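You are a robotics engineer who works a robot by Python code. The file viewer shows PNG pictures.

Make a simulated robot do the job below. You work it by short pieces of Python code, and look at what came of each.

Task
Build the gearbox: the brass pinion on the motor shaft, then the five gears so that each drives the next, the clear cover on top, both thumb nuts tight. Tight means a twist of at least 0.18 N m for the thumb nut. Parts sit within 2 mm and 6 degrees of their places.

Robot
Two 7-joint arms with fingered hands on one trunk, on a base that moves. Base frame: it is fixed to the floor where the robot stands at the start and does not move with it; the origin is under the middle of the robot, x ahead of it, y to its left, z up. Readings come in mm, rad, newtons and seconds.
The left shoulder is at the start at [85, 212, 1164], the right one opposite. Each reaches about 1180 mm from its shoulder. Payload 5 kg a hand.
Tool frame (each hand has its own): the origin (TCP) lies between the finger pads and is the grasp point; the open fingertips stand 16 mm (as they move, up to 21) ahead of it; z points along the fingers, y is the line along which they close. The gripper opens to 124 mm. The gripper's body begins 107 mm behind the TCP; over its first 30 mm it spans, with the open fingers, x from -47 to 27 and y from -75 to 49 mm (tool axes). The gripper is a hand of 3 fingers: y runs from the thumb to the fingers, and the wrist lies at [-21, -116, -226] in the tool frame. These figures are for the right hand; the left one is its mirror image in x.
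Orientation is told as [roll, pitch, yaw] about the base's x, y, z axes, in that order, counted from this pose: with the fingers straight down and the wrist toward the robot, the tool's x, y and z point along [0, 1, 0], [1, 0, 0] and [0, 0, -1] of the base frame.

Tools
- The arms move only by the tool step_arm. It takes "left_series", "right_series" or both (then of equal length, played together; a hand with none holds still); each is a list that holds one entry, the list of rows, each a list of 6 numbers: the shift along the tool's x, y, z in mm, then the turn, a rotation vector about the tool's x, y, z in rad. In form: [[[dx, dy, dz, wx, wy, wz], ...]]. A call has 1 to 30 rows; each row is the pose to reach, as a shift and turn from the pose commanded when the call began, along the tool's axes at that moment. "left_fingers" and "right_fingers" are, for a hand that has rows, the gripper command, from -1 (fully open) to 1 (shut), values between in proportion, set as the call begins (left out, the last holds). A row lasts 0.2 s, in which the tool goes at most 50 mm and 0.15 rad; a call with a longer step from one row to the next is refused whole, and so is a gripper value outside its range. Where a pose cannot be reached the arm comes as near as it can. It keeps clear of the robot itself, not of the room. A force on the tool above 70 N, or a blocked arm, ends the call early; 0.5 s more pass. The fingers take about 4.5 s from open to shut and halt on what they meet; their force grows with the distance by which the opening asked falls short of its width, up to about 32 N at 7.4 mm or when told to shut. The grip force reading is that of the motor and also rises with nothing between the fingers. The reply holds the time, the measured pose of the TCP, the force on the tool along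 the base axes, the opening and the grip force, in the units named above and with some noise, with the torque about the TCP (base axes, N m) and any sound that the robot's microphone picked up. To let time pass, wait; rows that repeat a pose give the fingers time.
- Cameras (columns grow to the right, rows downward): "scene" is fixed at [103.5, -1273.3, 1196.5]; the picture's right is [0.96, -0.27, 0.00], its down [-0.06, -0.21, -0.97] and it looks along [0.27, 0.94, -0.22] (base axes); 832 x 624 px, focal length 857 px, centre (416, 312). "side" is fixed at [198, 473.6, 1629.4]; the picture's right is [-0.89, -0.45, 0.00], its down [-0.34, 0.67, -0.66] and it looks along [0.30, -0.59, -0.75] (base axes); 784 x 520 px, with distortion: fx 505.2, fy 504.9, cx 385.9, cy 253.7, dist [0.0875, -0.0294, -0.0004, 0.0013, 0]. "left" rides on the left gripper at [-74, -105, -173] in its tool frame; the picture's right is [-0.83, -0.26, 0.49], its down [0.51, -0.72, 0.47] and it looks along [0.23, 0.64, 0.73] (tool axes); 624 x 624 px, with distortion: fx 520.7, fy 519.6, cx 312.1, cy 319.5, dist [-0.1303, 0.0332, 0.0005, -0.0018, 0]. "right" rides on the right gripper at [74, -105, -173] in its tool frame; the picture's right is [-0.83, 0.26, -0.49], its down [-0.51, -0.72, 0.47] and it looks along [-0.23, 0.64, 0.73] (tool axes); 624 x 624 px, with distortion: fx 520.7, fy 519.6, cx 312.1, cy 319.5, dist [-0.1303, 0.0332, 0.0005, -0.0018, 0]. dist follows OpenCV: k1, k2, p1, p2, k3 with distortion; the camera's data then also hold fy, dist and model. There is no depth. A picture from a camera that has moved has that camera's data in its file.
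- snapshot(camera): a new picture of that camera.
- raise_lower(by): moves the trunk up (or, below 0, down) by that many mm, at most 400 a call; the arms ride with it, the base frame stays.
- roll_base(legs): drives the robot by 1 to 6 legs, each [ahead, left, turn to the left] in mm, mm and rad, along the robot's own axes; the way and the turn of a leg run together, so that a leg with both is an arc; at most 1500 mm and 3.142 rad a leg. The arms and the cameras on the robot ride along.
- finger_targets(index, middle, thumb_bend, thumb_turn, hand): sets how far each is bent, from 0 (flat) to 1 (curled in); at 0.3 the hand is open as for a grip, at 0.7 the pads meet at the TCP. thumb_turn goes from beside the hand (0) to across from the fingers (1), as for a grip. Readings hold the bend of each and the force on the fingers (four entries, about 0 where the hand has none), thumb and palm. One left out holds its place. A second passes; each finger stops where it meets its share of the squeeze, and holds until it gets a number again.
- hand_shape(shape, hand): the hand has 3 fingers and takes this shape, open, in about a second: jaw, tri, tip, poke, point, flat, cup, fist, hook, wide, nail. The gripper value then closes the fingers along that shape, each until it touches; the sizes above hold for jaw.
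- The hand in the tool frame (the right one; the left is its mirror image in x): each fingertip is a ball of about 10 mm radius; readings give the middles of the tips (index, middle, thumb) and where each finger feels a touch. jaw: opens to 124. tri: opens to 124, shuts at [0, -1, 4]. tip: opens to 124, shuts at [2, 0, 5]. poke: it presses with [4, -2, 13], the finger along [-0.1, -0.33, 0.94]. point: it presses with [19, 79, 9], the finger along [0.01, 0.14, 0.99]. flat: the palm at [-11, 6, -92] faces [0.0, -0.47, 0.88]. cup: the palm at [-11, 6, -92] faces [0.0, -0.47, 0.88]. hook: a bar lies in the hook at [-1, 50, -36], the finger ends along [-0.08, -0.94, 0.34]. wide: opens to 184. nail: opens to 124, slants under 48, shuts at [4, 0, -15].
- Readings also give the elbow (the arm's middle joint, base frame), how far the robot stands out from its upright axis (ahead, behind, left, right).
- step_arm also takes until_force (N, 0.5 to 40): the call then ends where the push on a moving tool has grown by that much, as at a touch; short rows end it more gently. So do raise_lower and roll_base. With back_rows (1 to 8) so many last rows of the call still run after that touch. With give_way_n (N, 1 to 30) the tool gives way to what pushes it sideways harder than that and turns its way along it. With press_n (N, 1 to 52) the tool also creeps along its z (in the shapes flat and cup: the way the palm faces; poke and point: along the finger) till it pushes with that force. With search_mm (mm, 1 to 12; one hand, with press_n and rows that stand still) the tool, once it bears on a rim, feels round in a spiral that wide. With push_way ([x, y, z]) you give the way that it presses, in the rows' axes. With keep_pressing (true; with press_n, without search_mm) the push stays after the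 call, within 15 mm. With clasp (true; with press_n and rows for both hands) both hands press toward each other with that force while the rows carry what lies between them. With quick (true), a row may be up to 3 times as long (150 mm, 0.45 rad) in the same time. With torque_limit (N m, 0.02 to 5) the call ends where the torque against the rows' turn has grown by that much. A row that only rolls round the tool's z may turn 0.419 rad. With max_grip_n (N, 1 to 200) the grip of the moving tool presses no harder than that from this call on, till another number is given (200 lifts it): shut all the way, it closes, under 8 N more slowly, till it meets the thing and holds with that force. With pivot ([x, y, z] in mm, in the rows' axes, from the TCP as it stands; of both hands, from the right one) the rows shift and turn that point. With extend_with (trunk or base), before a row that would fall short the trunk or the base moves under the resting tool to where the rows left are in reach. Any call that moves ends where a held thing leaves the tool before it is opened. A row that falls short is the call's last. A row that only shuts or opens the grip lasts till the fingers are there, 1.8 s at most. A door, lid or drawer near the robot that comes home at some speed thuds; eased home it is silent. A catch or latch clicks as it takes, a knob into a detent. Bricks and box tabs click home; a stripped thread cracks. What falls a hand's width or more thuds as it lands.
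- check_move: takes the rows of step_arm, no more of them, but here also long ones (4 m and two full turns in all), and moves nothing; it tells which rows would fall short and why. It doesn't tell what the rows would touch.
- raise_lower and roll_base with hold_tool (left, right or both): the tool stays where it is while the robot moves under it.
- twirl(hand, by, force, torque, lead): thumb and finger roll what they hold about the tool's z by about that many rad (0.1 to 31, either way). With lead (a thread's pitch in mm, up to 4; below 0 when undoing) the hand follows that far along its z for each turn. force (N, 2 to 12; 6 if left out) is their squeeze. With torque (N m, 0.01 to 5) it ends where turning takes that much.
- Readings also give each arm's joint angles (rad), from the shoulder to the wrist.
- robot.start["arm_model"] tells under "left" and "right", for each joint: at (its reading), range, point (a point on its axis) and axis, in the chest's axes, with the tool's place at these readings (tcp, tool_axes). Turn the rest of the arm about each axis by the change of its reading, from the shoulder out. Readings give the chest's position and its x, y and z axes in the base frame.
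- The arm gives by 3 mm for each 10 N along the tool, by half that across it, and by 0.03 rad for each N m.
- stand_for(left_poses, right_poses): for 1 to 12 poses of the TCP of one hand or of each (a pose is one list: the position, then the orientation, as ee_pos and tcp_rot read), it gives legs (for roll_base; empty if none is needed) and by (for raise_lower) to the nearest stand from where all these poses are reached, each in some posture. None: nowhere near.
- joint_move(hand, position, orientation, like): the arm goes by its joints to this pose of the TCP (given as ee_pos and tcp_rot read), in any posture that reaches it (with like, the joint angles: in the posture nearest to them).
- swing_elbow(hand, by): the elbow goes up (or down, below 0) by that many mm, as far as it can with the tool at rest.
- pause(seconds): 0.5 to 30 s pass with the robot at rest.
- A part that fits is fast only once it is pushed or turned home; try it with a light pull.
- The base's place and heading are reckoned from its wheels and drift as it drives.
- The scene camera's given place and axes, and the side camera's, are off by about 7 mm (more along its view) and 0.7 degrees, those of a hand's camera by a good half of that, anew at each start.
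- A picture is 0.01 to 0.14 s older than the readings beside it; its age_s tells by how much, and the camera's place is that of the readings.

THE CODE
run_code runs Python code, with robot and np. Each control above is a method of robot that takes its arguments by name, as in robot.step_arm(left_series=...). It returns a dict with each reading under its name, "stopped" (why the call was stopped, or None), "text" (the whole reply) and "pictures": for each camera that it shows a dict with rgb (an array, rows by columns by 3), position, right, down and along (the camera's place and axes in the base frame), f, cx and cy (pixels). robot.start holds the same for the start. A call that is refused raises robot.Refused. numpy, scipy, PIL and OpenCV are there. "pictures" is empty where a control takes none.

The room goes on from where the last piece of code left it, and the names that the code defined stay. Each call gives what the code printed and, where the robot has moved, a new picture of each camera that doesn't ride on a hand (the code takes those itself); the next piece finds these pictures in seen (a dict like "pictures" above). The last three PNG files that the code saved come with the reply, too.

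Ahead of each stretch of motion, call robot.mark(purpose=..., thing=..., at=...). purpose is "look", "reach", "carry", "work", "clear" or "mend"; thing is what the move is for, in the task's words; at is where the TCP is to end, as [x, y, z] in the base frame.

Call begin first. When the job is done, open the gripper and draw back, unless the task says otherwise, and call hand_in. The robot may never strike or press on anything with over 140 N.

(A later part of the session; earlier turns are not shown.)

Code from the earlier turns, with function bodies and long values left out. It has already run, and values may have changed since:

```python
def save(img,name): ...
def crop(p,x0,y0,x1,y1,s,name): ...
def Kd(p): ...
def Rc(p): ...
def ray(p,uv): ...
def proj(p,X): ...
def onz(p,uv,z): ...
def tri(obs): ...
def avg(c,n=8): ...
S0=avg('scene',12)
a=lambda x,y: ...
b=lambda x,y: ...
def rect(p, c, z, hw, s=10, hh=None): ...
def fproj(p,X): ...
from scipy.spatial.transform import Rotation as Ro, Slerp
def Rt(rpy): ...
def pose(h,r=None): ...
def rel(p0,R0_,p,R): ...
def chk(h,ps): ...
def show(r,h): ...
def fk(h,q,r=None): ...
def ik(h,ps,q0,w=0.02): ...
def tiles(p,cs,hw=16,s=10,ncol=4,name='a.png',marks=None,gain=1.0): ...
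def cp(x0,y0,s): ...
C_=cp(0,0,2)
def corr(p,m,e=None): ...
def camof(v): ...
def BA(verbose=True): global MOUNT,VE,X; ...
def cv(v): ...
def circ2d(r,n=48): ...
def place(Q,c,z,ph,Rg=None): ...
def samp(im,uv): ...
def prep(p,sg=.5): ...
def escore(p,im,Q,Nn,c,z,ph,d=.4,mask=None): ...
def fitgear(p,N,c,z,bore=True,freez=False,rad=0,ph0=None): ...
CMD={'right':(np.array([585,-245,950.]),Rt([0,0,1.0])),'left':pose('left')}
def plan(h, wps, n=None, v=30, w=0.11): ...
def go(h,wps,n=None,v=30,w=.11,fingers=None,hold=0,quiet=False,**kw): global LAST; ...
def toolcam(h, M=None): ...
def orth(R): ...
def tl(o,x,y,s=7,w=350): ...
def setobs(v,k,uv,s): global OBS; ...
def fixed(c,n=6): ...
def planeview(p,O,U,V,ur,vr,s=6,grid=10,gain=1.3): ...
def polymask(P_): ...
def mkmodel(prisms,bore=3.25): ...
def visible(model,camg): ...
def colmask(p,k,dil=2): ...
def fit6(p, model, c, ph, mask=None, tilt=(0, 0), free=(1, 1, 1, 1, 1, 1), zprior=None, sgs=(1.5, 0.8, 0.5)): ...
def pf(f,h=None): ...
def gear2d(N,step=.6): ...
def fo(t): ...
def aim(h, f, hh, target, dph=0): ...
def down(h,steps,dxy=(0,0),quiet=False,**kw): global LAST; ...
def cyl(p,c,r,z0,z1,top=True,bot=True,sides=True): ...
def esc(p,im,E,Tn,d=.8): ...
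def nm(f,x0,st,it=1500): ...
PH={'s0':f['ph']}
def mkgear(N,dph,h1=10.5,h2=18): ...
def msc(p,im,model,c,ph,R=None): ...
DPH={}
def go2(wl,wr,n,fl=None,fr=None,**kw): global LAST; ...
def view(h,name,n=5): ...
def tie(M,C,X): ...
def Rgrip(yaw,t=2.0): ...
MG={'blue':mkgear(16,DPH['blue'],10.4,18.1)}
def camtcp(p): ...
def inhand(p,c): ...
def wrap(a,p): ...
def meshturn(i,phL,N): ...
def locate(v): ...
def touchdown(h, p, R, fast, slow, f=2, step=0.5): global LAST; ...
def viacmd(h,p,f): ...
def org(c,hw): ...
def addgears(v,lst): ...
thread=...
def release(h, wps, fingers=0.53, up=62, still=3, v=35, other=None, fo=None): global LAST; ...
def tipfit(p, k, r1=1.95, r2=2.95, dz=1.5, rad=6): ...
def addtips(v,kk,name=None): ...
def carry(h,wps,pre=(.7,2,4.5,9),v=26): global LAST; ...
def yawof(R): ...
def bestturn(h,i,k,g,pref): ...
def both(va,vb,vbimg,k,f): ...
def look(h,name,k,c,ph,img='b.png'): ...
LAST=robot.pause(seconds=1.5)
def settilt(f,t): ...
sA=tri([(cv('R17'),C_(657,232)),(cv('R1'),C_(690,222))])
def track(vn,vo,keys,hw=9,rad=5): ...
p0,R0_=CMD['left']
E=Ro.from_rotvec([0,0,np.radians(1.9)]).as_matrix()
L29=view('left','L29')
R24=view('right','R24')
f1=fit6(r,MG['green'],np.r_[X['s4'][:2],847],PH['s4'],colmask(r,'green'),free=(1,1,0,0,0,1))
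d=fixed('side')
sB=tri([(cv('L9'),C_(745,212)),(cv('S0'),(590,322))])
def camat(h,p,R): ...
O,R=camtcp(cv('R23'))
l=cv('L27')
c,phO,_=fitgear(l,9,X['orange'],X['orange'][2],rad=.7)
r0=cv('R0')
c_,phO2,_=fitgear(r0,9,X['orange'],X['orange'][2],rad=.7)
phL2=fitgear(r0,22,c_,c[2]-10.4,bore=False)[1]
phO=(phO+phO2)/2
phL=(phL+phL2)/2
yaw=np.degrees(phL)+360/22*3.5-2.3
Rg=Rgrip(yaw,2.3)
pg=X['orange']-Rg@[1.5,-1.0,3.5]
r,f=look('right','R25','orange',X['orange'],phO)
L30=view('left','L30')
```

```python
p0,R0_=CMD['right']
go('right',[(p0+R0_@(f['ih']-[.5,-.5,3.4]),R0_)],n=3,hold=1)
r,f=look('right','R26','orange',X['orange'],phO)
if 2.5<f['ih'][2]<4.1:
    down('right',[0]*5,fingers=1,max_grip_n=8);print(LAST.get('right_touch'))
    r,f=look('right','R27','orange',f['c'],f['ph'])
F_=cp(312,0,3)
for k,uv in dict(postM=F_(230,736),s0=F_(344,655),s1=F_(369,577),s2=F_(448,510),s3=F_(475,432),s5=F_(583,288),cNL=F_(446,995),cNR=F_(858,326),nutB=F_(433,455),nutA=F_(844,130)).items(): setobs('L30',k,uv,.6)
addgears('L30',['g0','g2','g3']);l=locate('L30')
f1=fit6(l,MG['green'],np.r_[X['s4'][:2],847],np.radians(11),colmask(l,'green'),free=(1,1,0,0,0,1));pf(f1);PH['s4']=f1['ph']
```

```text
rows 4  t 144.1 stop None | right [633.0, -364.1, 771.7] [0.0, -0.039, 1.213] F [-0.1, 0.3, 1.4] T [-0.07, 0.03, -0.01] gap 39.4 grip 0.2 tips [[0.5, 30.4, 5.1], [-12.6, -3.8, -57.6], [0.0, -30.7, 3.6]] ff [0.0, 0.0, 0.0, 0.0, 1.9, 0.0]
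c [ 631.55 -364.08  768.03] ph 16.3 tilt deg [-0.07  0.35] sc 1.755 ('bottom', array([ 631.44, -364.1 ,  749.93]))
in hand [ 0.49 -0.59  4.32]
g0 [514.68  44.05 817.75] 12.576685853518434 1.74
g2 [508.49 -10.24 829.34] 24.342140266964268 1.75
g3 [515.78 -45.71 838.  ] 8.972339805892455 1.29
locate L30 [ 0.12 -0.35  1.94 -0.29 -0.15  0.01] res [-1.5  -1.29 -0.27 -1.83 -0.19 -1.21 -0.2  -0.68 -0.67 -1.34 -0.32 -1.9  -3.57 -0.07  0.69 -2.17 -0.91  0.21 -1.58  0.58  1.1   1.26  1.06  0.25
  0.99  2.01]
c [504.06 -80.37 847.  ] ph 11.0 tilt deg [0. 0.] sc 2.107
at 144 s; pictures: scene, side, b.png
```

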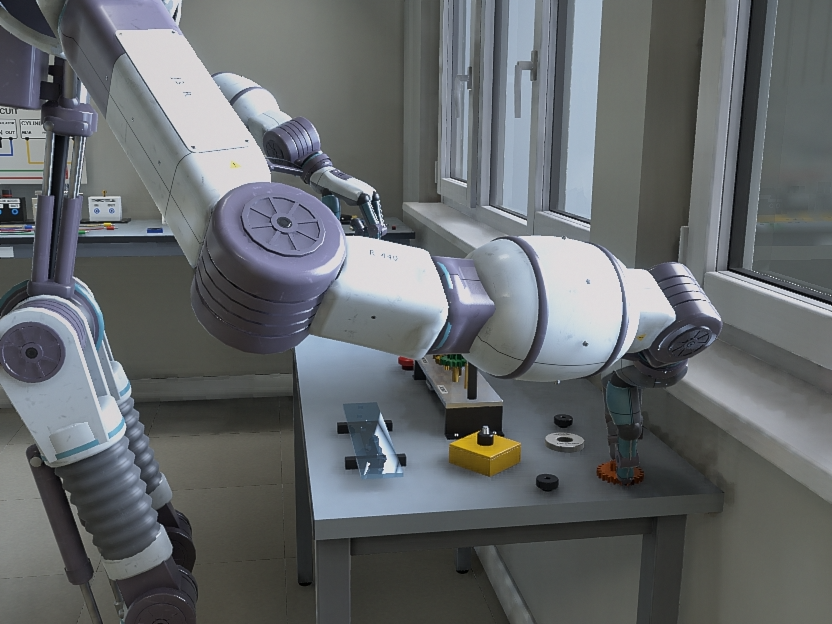

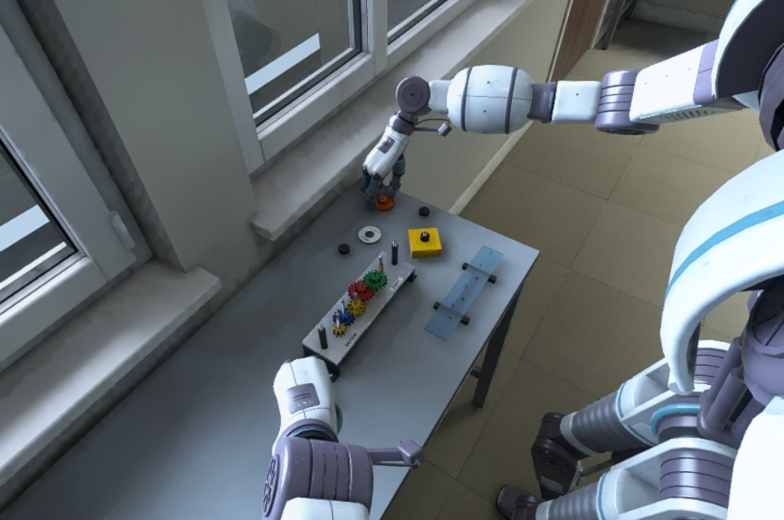

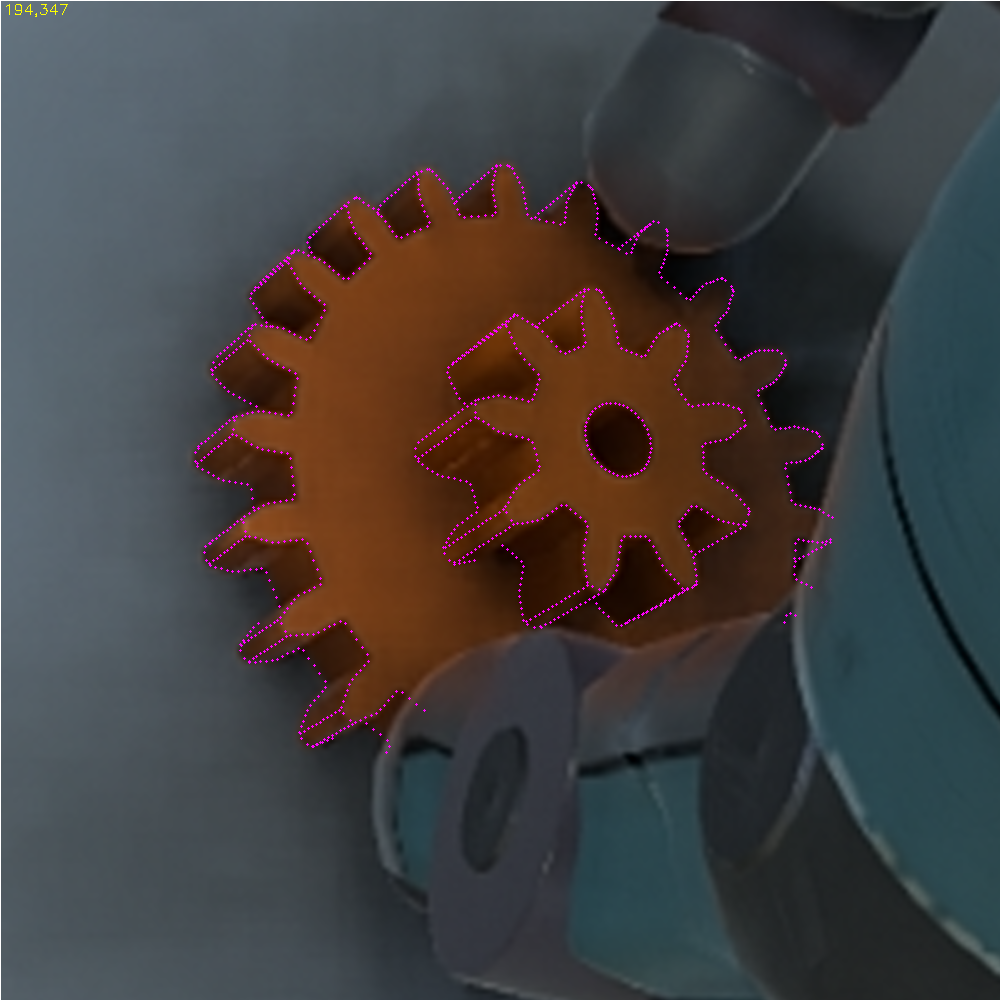

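```python
print(LAST.get('right_touch'))
p0,R0_=CMD['right'];R1_=Rgrip(yaw,1.4);p1=p0-[0,0,.2]
LAST=robot.step_arm(right_series=[[rel(p0,R0_,p1,R1_)]*5],right_fingers=1,max_grip_n=7.5);CMD['right']=(p1,R1_);show(LAST,'right');tch=LAST.get('right_touch');print(tch)
r,f=look('right','R27','orange',f['c'],f['ph'])
if tch and tch[0] and tch[2] and tch[0][1]-tch[2][1]>54:
    robot.mark(purpose='carry',thing='orange gear',at=[510,-118,860])
    down('right',[-.7,-1,-2,-3,-4]);print(LAST.get('right_touch'))
    r,f=look('right','R28','orange',f['c']+[0,0,10],f['ph'])
```

```text
[None, None, [0.2, -29.9, 12.9]]
t 145.6 stop None | right [633.3, -364.1, 772.1] [-0.001, -0.027, 1.214] F [0.8, 0.5, 0.5] T [-0.07, 0.03, -0.01] gap 33.2 grip 3.7 tips [[0.5, 30.4, 5.1], [-12.4, -5.5, -60.9], [0.2, -24.4, 3.9]] ff [6.8, 0.1, 0.0, 0.0, 7.6, 0.0]
[[-2.8, 31.8, 16.2], None, [-4.2, -25.5, 14.8]]
c [ 632.38 -360.84  768.72] ph 15.8 tilt deg [-0.14  0.46] sc 1.754 ('bottom', array([ 632.23, -360.89,  750.62]))
in hand [0.55 3.41 4.24]
t 147.0 stop None | right [631.8, -363.7, 783.2] [-0.003, -0.027, 1.214] F [-0.8, 0.5, 0.0] T [0.01, -0.04, 0.05] gap 32.5 grip 3.7 tips [[0.5, 30.4, 5.1], [-13.6, -4.0, -66.5], [0.2, -24.4, 3.9]] ff [3.8, 0.1, 0.0, 0.0, 4.3, 0.0]
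 mean None []
[[-3.6, 32.3, 15.6], None, [-4.2, -25.9, 15.4]]
c [ 632.21 -360.53  779.16] ph 16.1 tilt deg [-0.7 -2.7] sc 1.857 ('bottom', array([ 633.06, -360.75,  761.08]))
in hand [1.2  2.89 4.67]
at 147 s; pictures: scene, side, b.png
```

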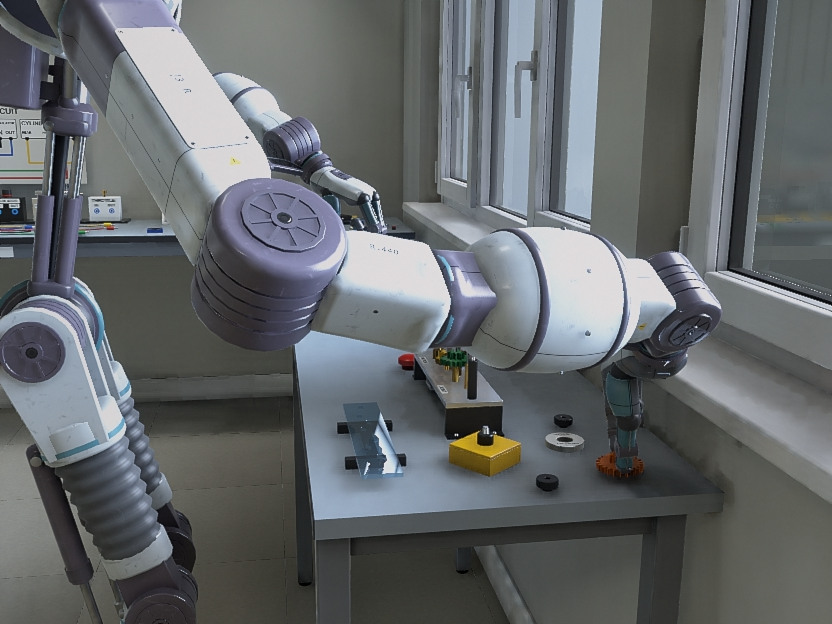

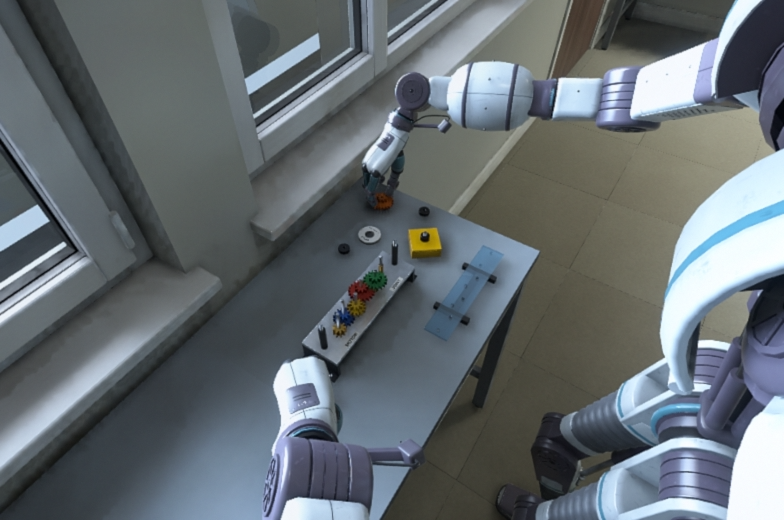

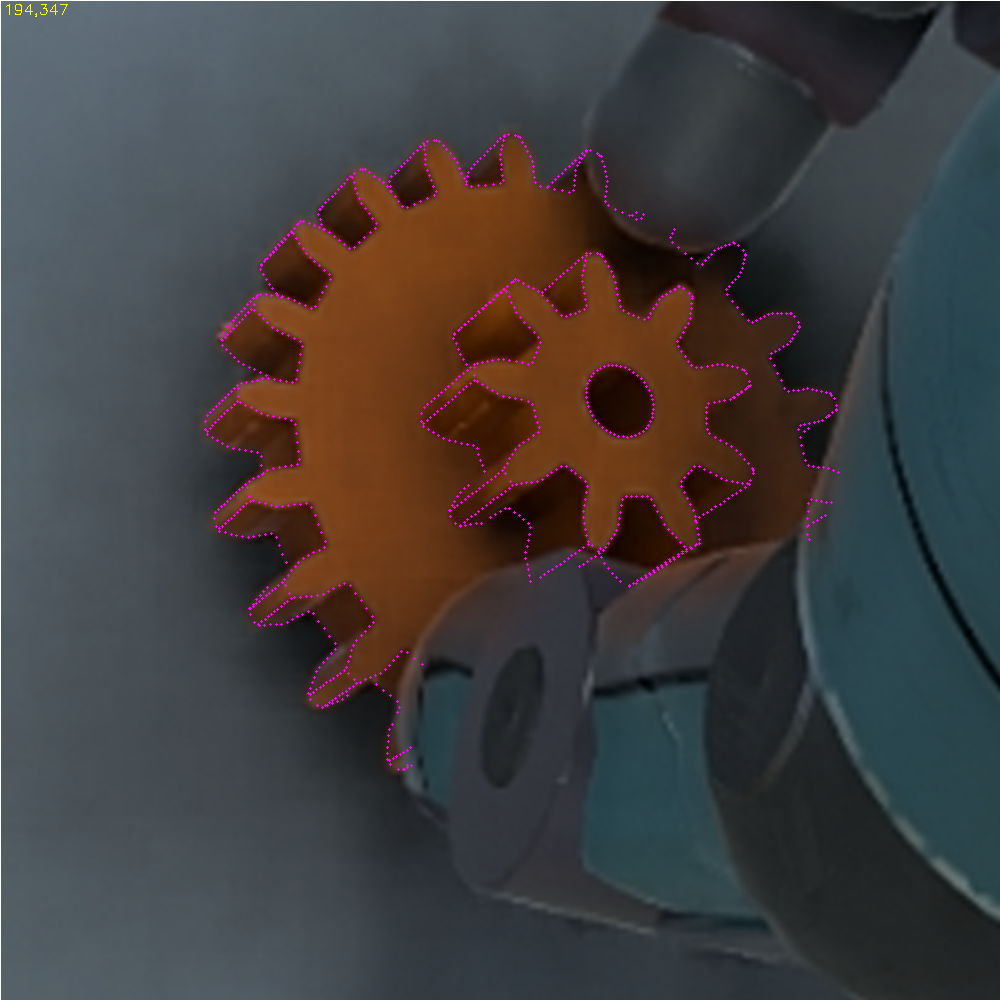

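```python
CMD['right']=(np.array([632.4,-364.0,783.0]),CMD['right'][1])
g=viacmd('right',r,f);dp=bestturn('right',5,'orange',g,5);p,R=aim('right',g,18.1,X['s5']+[0,0,13],dp);print(np.degrees([dp,yawof(R)]),p)
go('right',[((610,-330,865),None),((556,-185,916),None),(p,R)],v=19,w=.08)
r,f=look('right','R29','orange',X['s5']+[0,0,31],g['ph']+dp);L31=view('left','L31')
save(np.hstack([L31['rgb'],r['rgb']]),'a.png')
ks=['postM','s0','s1','s2','s3','s4'];cs=[fproj(r,X[k])[0] for k in ks];tiles(r,cs,20,8,3,'c.png',marks=cs);
```

```text
[-58.19  11.28] [ 507.56 -119.79  899.87]
rows 29  t 153.1 stop None | right [508.6, -118.6, 898.8] [0.048, -0.028, 0.194] F [-0.2, 0.3, -1.1] T [0.01, 0.01, -0.02] gap 32.3 grip 3.3 tips [[0.5, 30.4, 5.1], [-13.6, -4.0, -66.5], [-0.6, -24.9, 4.3]] ff [3.4, 0.1, 0.0, 0.0, 4.3, 0.0]
c [ 510.83 -117.37  893.58] ph -41.9 tilt deg [-1.17 -0.75] sc 2.381 ('bottom', array([ 511.07, -117.74,  875.48]))
in hand [1.57 2.68 4.96]
at 153 s; pictures: scene, side, b.png, a.png, c.png
```

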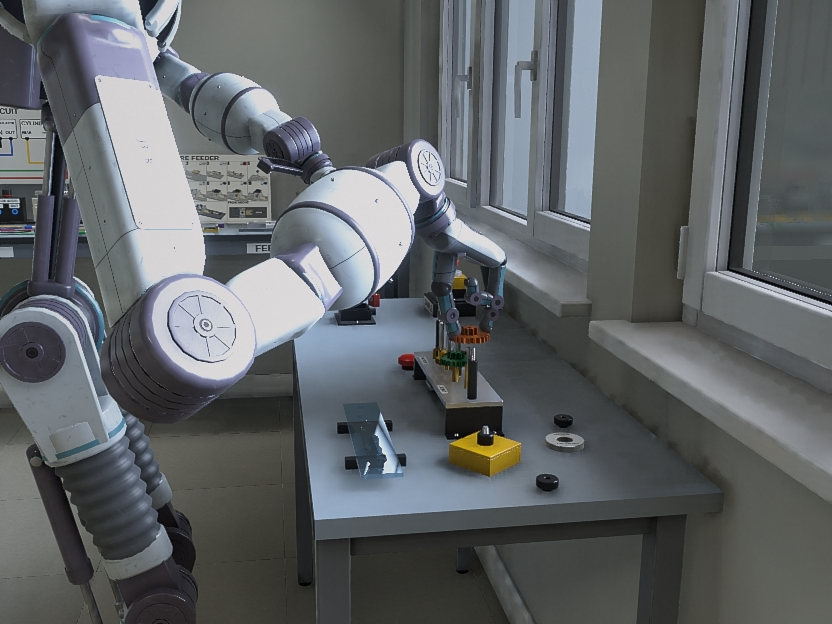

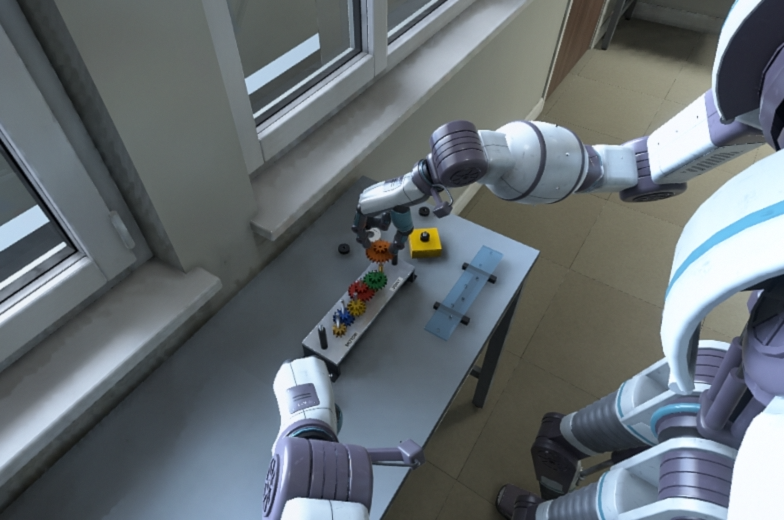

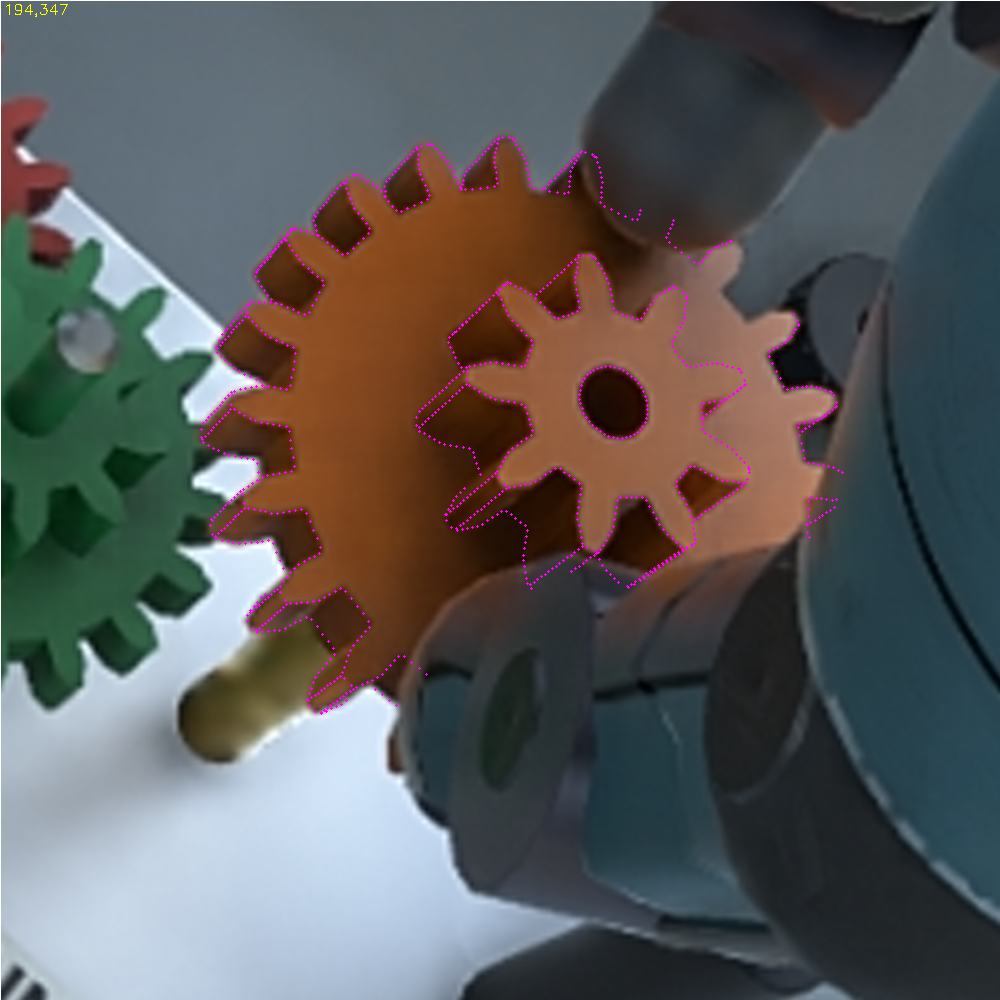

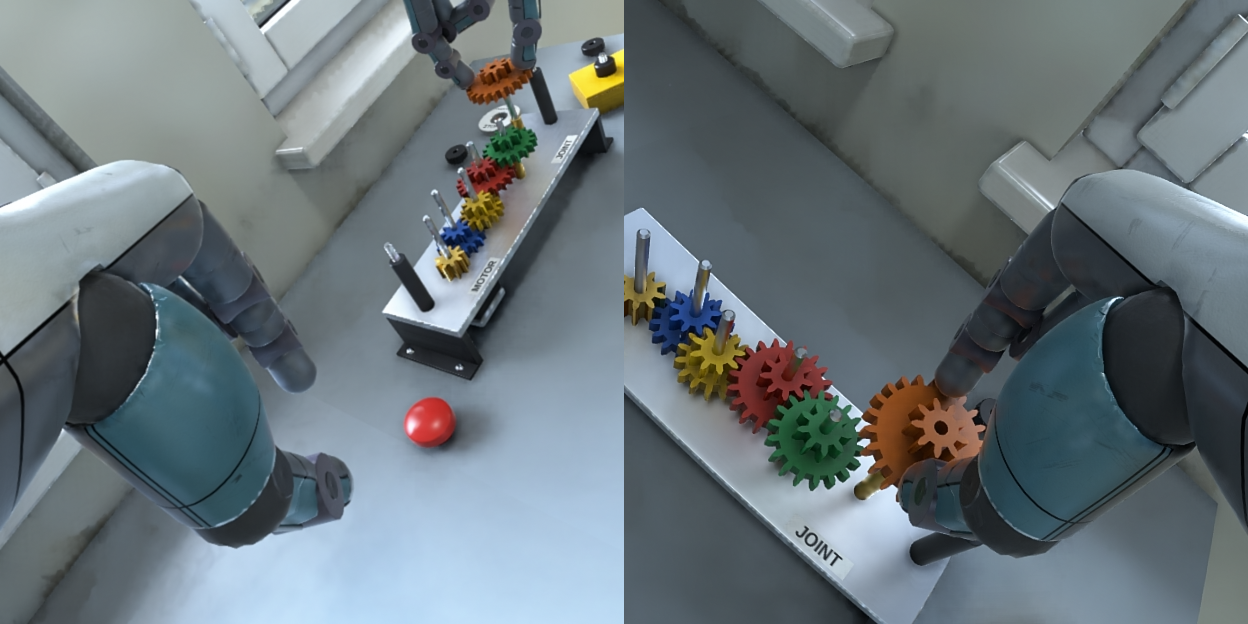

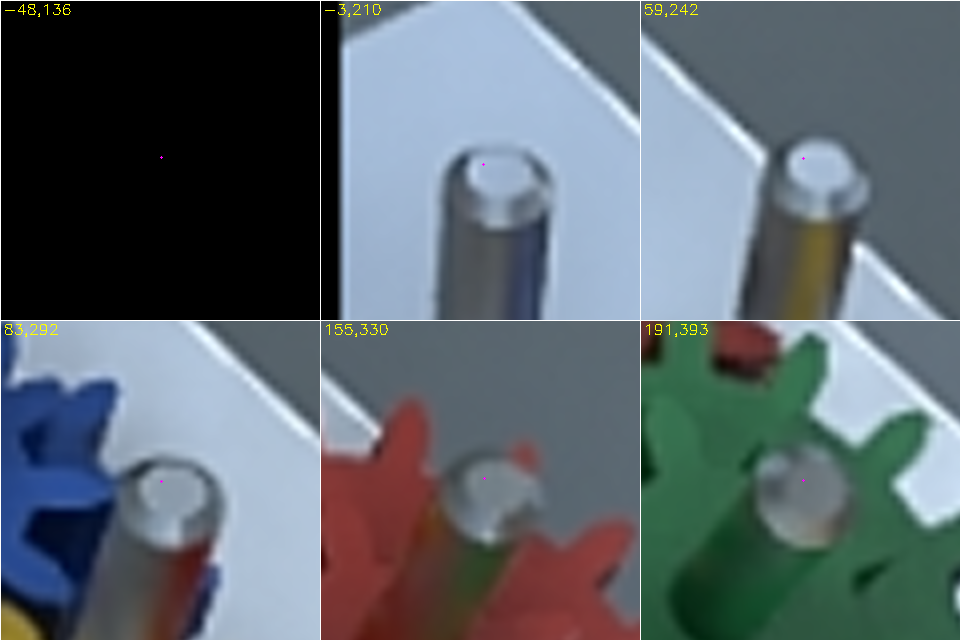

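```python
for k,o,x,y,sg in [('s0',(-3,210),501,173,.3),('s1',(59,242),818,167,.3),('s2',(83,292),174,489,.3),('s3',(155,330),496,486,.45),('s4',(191,393),812,487,.5)]: setobs('R29',k,tl(o,x,y,8,320),sg)
X['g4']=np.r_[X['s4'][:2],847];locate('R29');addgears('R29',['g1','g2','g3','g4']);addgears('L30',['g0','g1','g2','g3','g4'])
BA();track('L31','L30',['postM','s0','cNR','nutB','g2','g4']);locate('L31')
f=both('R29','L31','L31','orange',f);print(X['s5'])
r=cv('R29');f1=fit6(r,MG['green'],X['g4'],np.radians(11),colmask(r,'green',3),free=(1,1,0,0,0,1));pf(f1);PH['s4']=f1['ph']
```

```text
locate R29 [-0.28  0.71  0.52  0.03  0.01  0.17] res [-0.49  0.01 -0.2   0.02  0.28  0.   -0.14 -0.19  0.56 -0.12]
g1 [524.75  11.26 820.16] 32.56991435092143 2.49
g2 [511.09 -13.98 829.34] 24.223385010206542 3.01
g3 [518.45 -49.39 838.  ] 10.728918997066224 2.51
g4 [503.53 -79.84 847.  ] 11.037618248301865 2.14
g0 [517.37  41.   817.75] 12.647361281349784 1.71
g1 [524.9   10.73 820.16] 30.96954267663947 1.52
g2 [511.36 -14.12 829.34] 24.247368653716503 1.72
g3 [518.97 -50.15 838.  ] 9.104407902108314 1.26
g4 [504.09 -80.57 847.  ] 10.606783312569071 1.21
cost 88.65995265242971
scene [-0.8   3.58 -5.02 -2.14  1.    9.2 ]
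side [-0.58 -1.77  0.49  4.09 -0.6   0.04]
left [ 1.16  1.57 -1.27  2.14  1.04  2.05]
right [-1.8  -1.5   2.58 -0.7  -2.76 -1.13]
blue [388.77 180.12 768.48]
cFR [ 540.52 -183.67  799.18]
cNL [487.74 101.13 799.17]
cNR [ 458.01 -175.69  799.11]
cov1 [332.37 -54.47 768.98]
cov2 [383.82 -59.1  768.96]
cov3 [ 354.08 -329.5   768.92]
cov4 [ 303.69 -322.83  768.96]
g0 [516.94  41.26 817.62]
g1 [524.61  11.15 820.1 ]
g2 [511.05 -14.03 829.26]
g3 [518.37 -49.51 838.13]
g4 [503.46 -79.84 847.26]
green [665.64  26.53 768.4 ]
nutA [ 523.92 -378.56  765.14]
nutB [ 638.55 -179.96  765.12]
orange [ 631.57 -364.28  768.47]
pinion [ 585.87 -177.88  765.93]
postJ [ 501.15 -163.49  873.85]
postM [527.25  80.67 873.87]
red [398.93  52.87 768.52]
s0 [516.98  41.56 864.01]
s1 [524.38  11.34 863.93]
s2 [510.97 -14.08 864.  ]
s3 [518.31 -49.48 864.1 ]
s4 [503.52 -79.79 864.05]
s5 [ 510.18 -117.79  864.04]
yellow [619.34 -99.54 768.52]
res ('L30', 'cNL') [-2.01 -0.05]
[np.float64(31.11), np.float64(28.75), np.float64(36.15), np.float64(33.73), np.float64(38.58)]
postM [-0.35  0.13] -0.881
s0 [-0.56 -0.25] -0.976
cNR [-0.16 -0.46] -0.991
nutB [-0.33 -0.63] -0.993
g2 [-0.59 -0.16] -0.975
g4 [-0.53 -0.39] -0.95
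locate L31 [ 0.41 -0.57  1.61 -0.21 -0.13 -0.  ] res [-1.06 -0.7  -0.    0.24 -0.05 -0.11 -0.4   0.42  0.53 -0.32  0.59 -0.14]
c [ 510.64 -116.64  894.01] ph -41.7 tilt deg [-1.21 -0.73] sc 2.417 ('bottom', array([ 510.87, -117.02,  875.91]))
c [ 510.66 -116.11  894.05] ph -41.9 tilt deg [-1.04 -0.58] sc 1.897 ('bottom', array([ 510.84, -116.43,  875.95]))
[ 510.94 -116.7   893.71] [0.1, 0.1]
[ 510.18 -117.79  864.04]
c [503.34 -79.84 847.26] ph 11.0 tilt deg [0. 0.] sc 2.335
at 153 s; pictures: none, as the robot has not moved
```

```python
dp=meshturn(5,f['ph']+DPH['orange'],22);print(np.degrees(dp));p,R=aim('right',f,18.1,X['s5']+[0,0,3],dp);PH['s5']=f['ph']+dp
st=[1.5,1,1,1,1,1,1.5,2.5,3.5,3]+[1.2]*4+[1.5,1.5,1.2,1,1,.7,.5];print(sum(st))
thread('right',p,R,3,st,F=2.5)
R30=view('right','R30');L32=view('left','L32');save(np.hstack([crop(R30,120,280,420,580,3,'a.png'),crop(L32,399,20,624,245,4,'a.png')]),'a.png')
l=dict(cv('L31'));l['rgb']=L32['rgb']
f1=fit6(l,MG['orange'],np.r_[X['s5'][:2],856.2],PH['s5'],colmask(l,'orange'),free=(1,1,0,0,0,1));pf(f1)
```

```text
-0.20612475891731086
29.2
t 158.1 stop None | right [507.7, -120.2, 862.3] [0.066, -0.017, 0.195] F [1.1, -0.5, -0.5] T [0.01, -0.01, -0.01] gap 32.1 grip 2.9 tips [[0.5, 30.4, 5.1], [-13.6, -4.0, -66.5], [-0.5, -24.4, 4.3]] ff [3.8, 0.0, 0.0, 0.0, 3.9, 0.1]
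[[-2.6, 32.4, 15.7], None, [-5.0, -26.3, 14.5]] [ 506.86 -121.    862.07]
c [ 510.36 -118.33  856.2 ] ph -41.7 tilt deg [0. 0.] sc 1.829
at 158 s; pictures: scene, side, a.png
```

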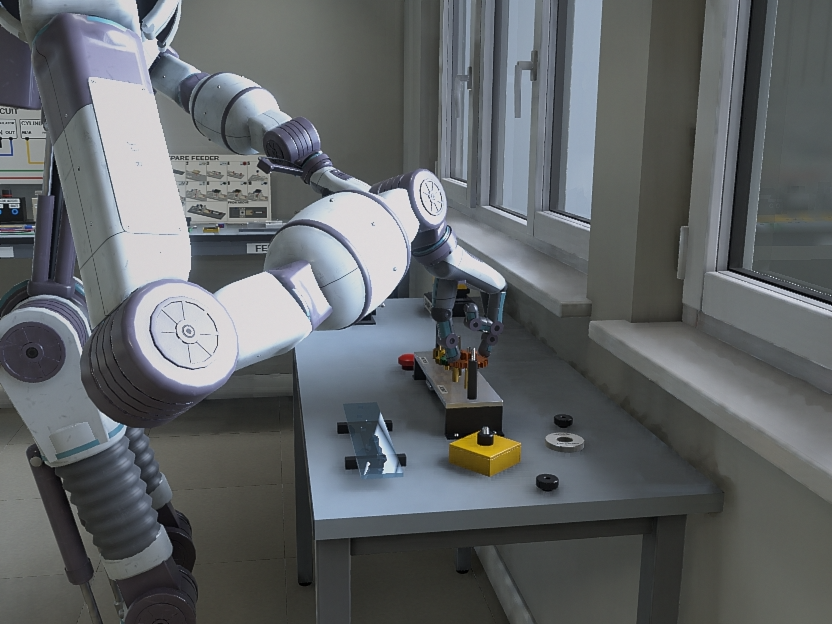

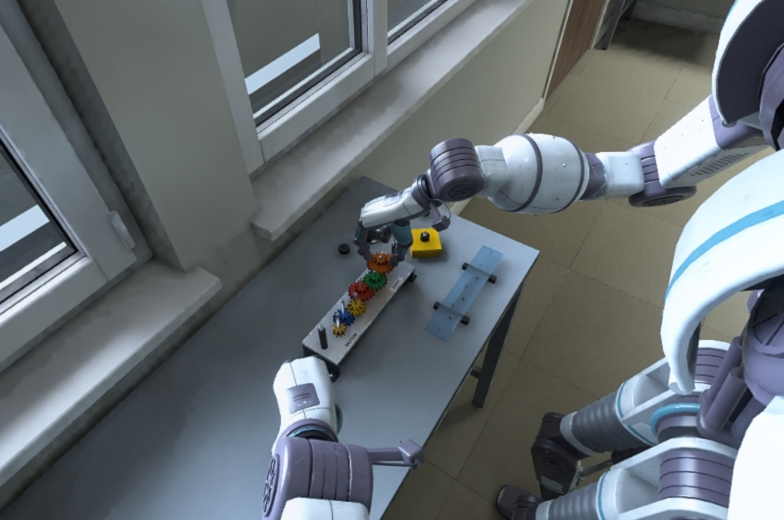

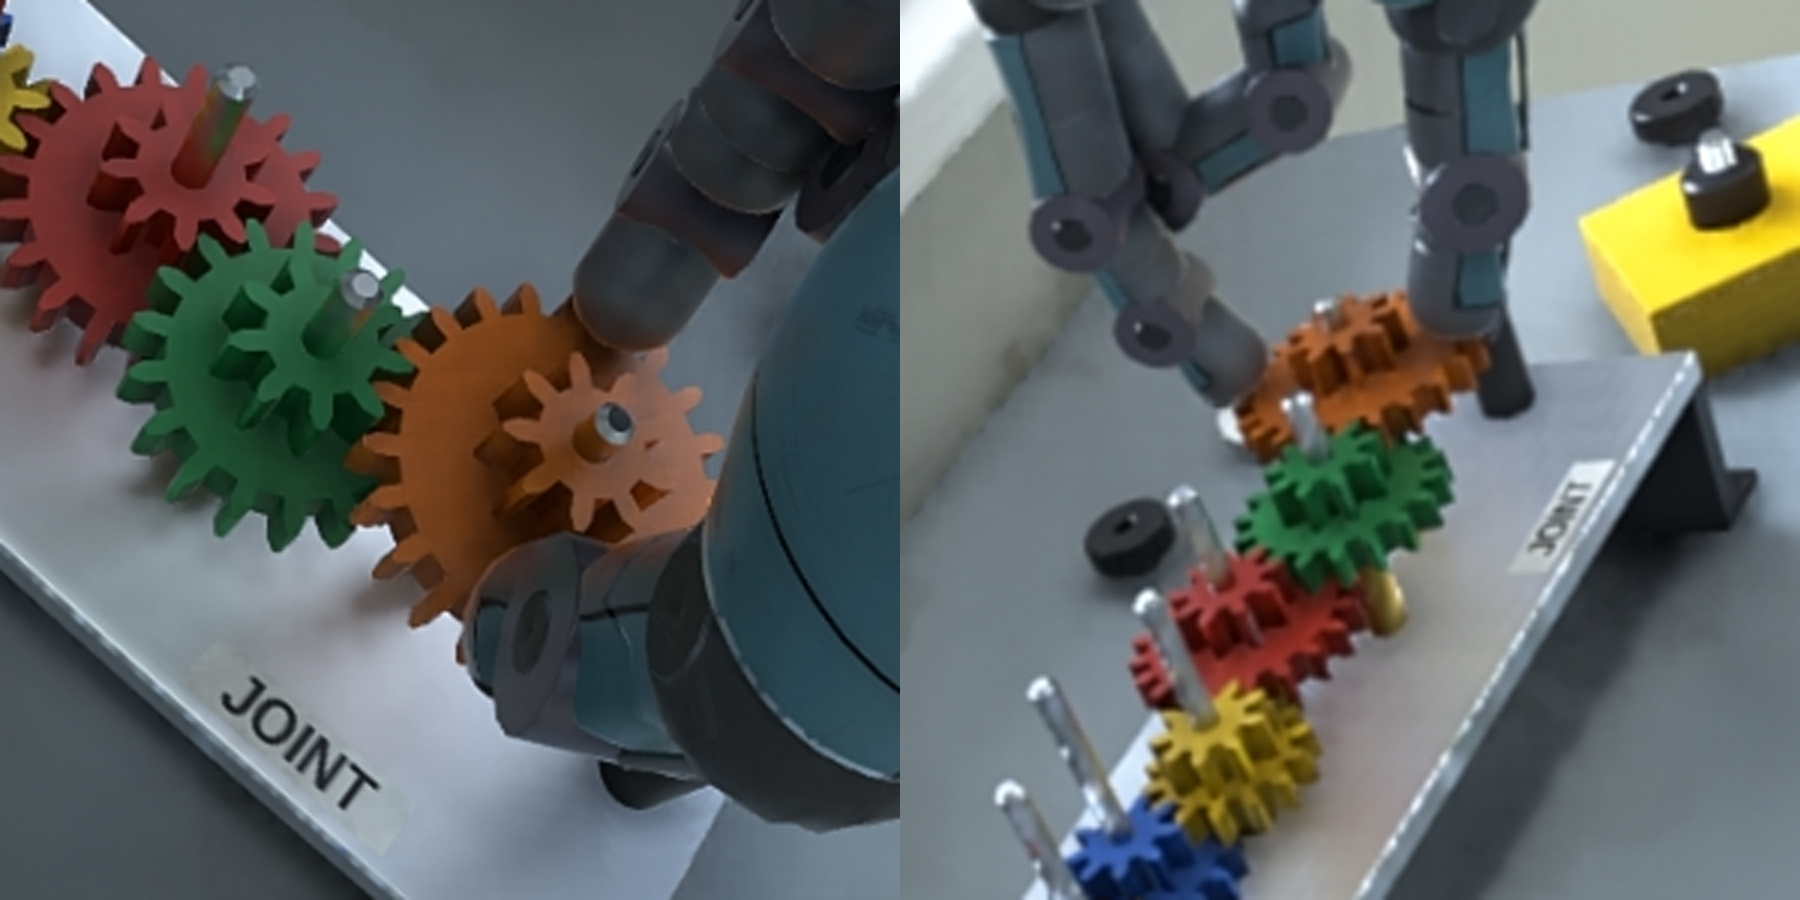

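```python
robot.mark(purpose='clear',thing='orange gear',at=[470,-135,905])
CMD['right']=(np.array([507.5,-120.4,862.1]),CMD['right'][1])
release('right',[((470,-135,905),Rgrip(0,1))],fingers=0.27,up=30,v=20)
cc=np.mean([X['cov%d'%i] for i in (1,2,3,4)],0);dv=(X['cov1']+X['cov2']-X['cov3']-X['cov4'])/2;yc=np.degrees(np.arctan2(-dv[0],dv[1]));print(cc,yc,np.linalg.norm(dv))
robot.mark(purpose='reach',thing='clear cover',at=[float(cc[0]),float(cc[1]),771])
LAST=robot.hand_shape(shape='jaw',hand='right');show(LAST,'right')
go('right',[((385,-175,865),None),(cc+[0,2,40],Rgrip(yc,1.2))],n=10,fingers=-0.15)
R31=view('right','R31');crop(R31,0,0,624,624,2,'a.png');print(LAST['right_joint angles'],LAST['chest position'])
r=cv('R31');save(rect(r,cc,769,160,5,60),'b.png')
L33=view('left','L33');crop(L33,370,20,624,340,4,'c.png');
```

```text
t 160.8 stop None | right [468.8, -134.9, 903.6] [0.002, -0.021, -0.006] F [0.1, 0.2, 0.3] T [0.01, 0.02, -0.01] gap 43.0 grip 0.0 tips [[0.2, 31.9, 5.4], [-13.4, -5.1, -56.7], [0.0, -33.1, 3.8]] ff [0.0, 0.0, 0.1, 0.0, 0.0, 0.0]
[ 343.49 -191.48  768.96] -6.188718023416214 270.9584940236054
t 161.7 stop None | right [469.1, -134.7, 903.2] [0.001, -0.021, -0.005] F [0.3, -0.8, 0.6] T [0.03, 0.01, 0.02] gap 118.7 grip 0.1 tips [[8.3, 67.4, 5.1], [-15.5, 63.0, 5.3], [0.2, -71.5, 2.3]] ff [0.0, 0.1, 0.1, 0.1, 0.1, 0.1]
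rows 10  t 164.2 stop None | right [344.5, -189.6, 806.8] [-0.001, -0.02, -0.112] F [0.5, -0.3, 0.4] T [0.0, -0.03, 0.0] gap 71.1 grip 0.1 tips [[8.1, 45.3, 5.0], [-16.3, 44.8, 4.9], [0.8, -45.9, 4.4]] ff [0.0, 0.0, 0.0, 0.2, 0.0, 0.0]
[-0.209, 0.71, -0.499, 2.393, -0.161, -1.29, 0.976] [-11.1, 0.0, 1375.9]
at 164 s; pictures: scene, side, a.png, b.png, c.png
```

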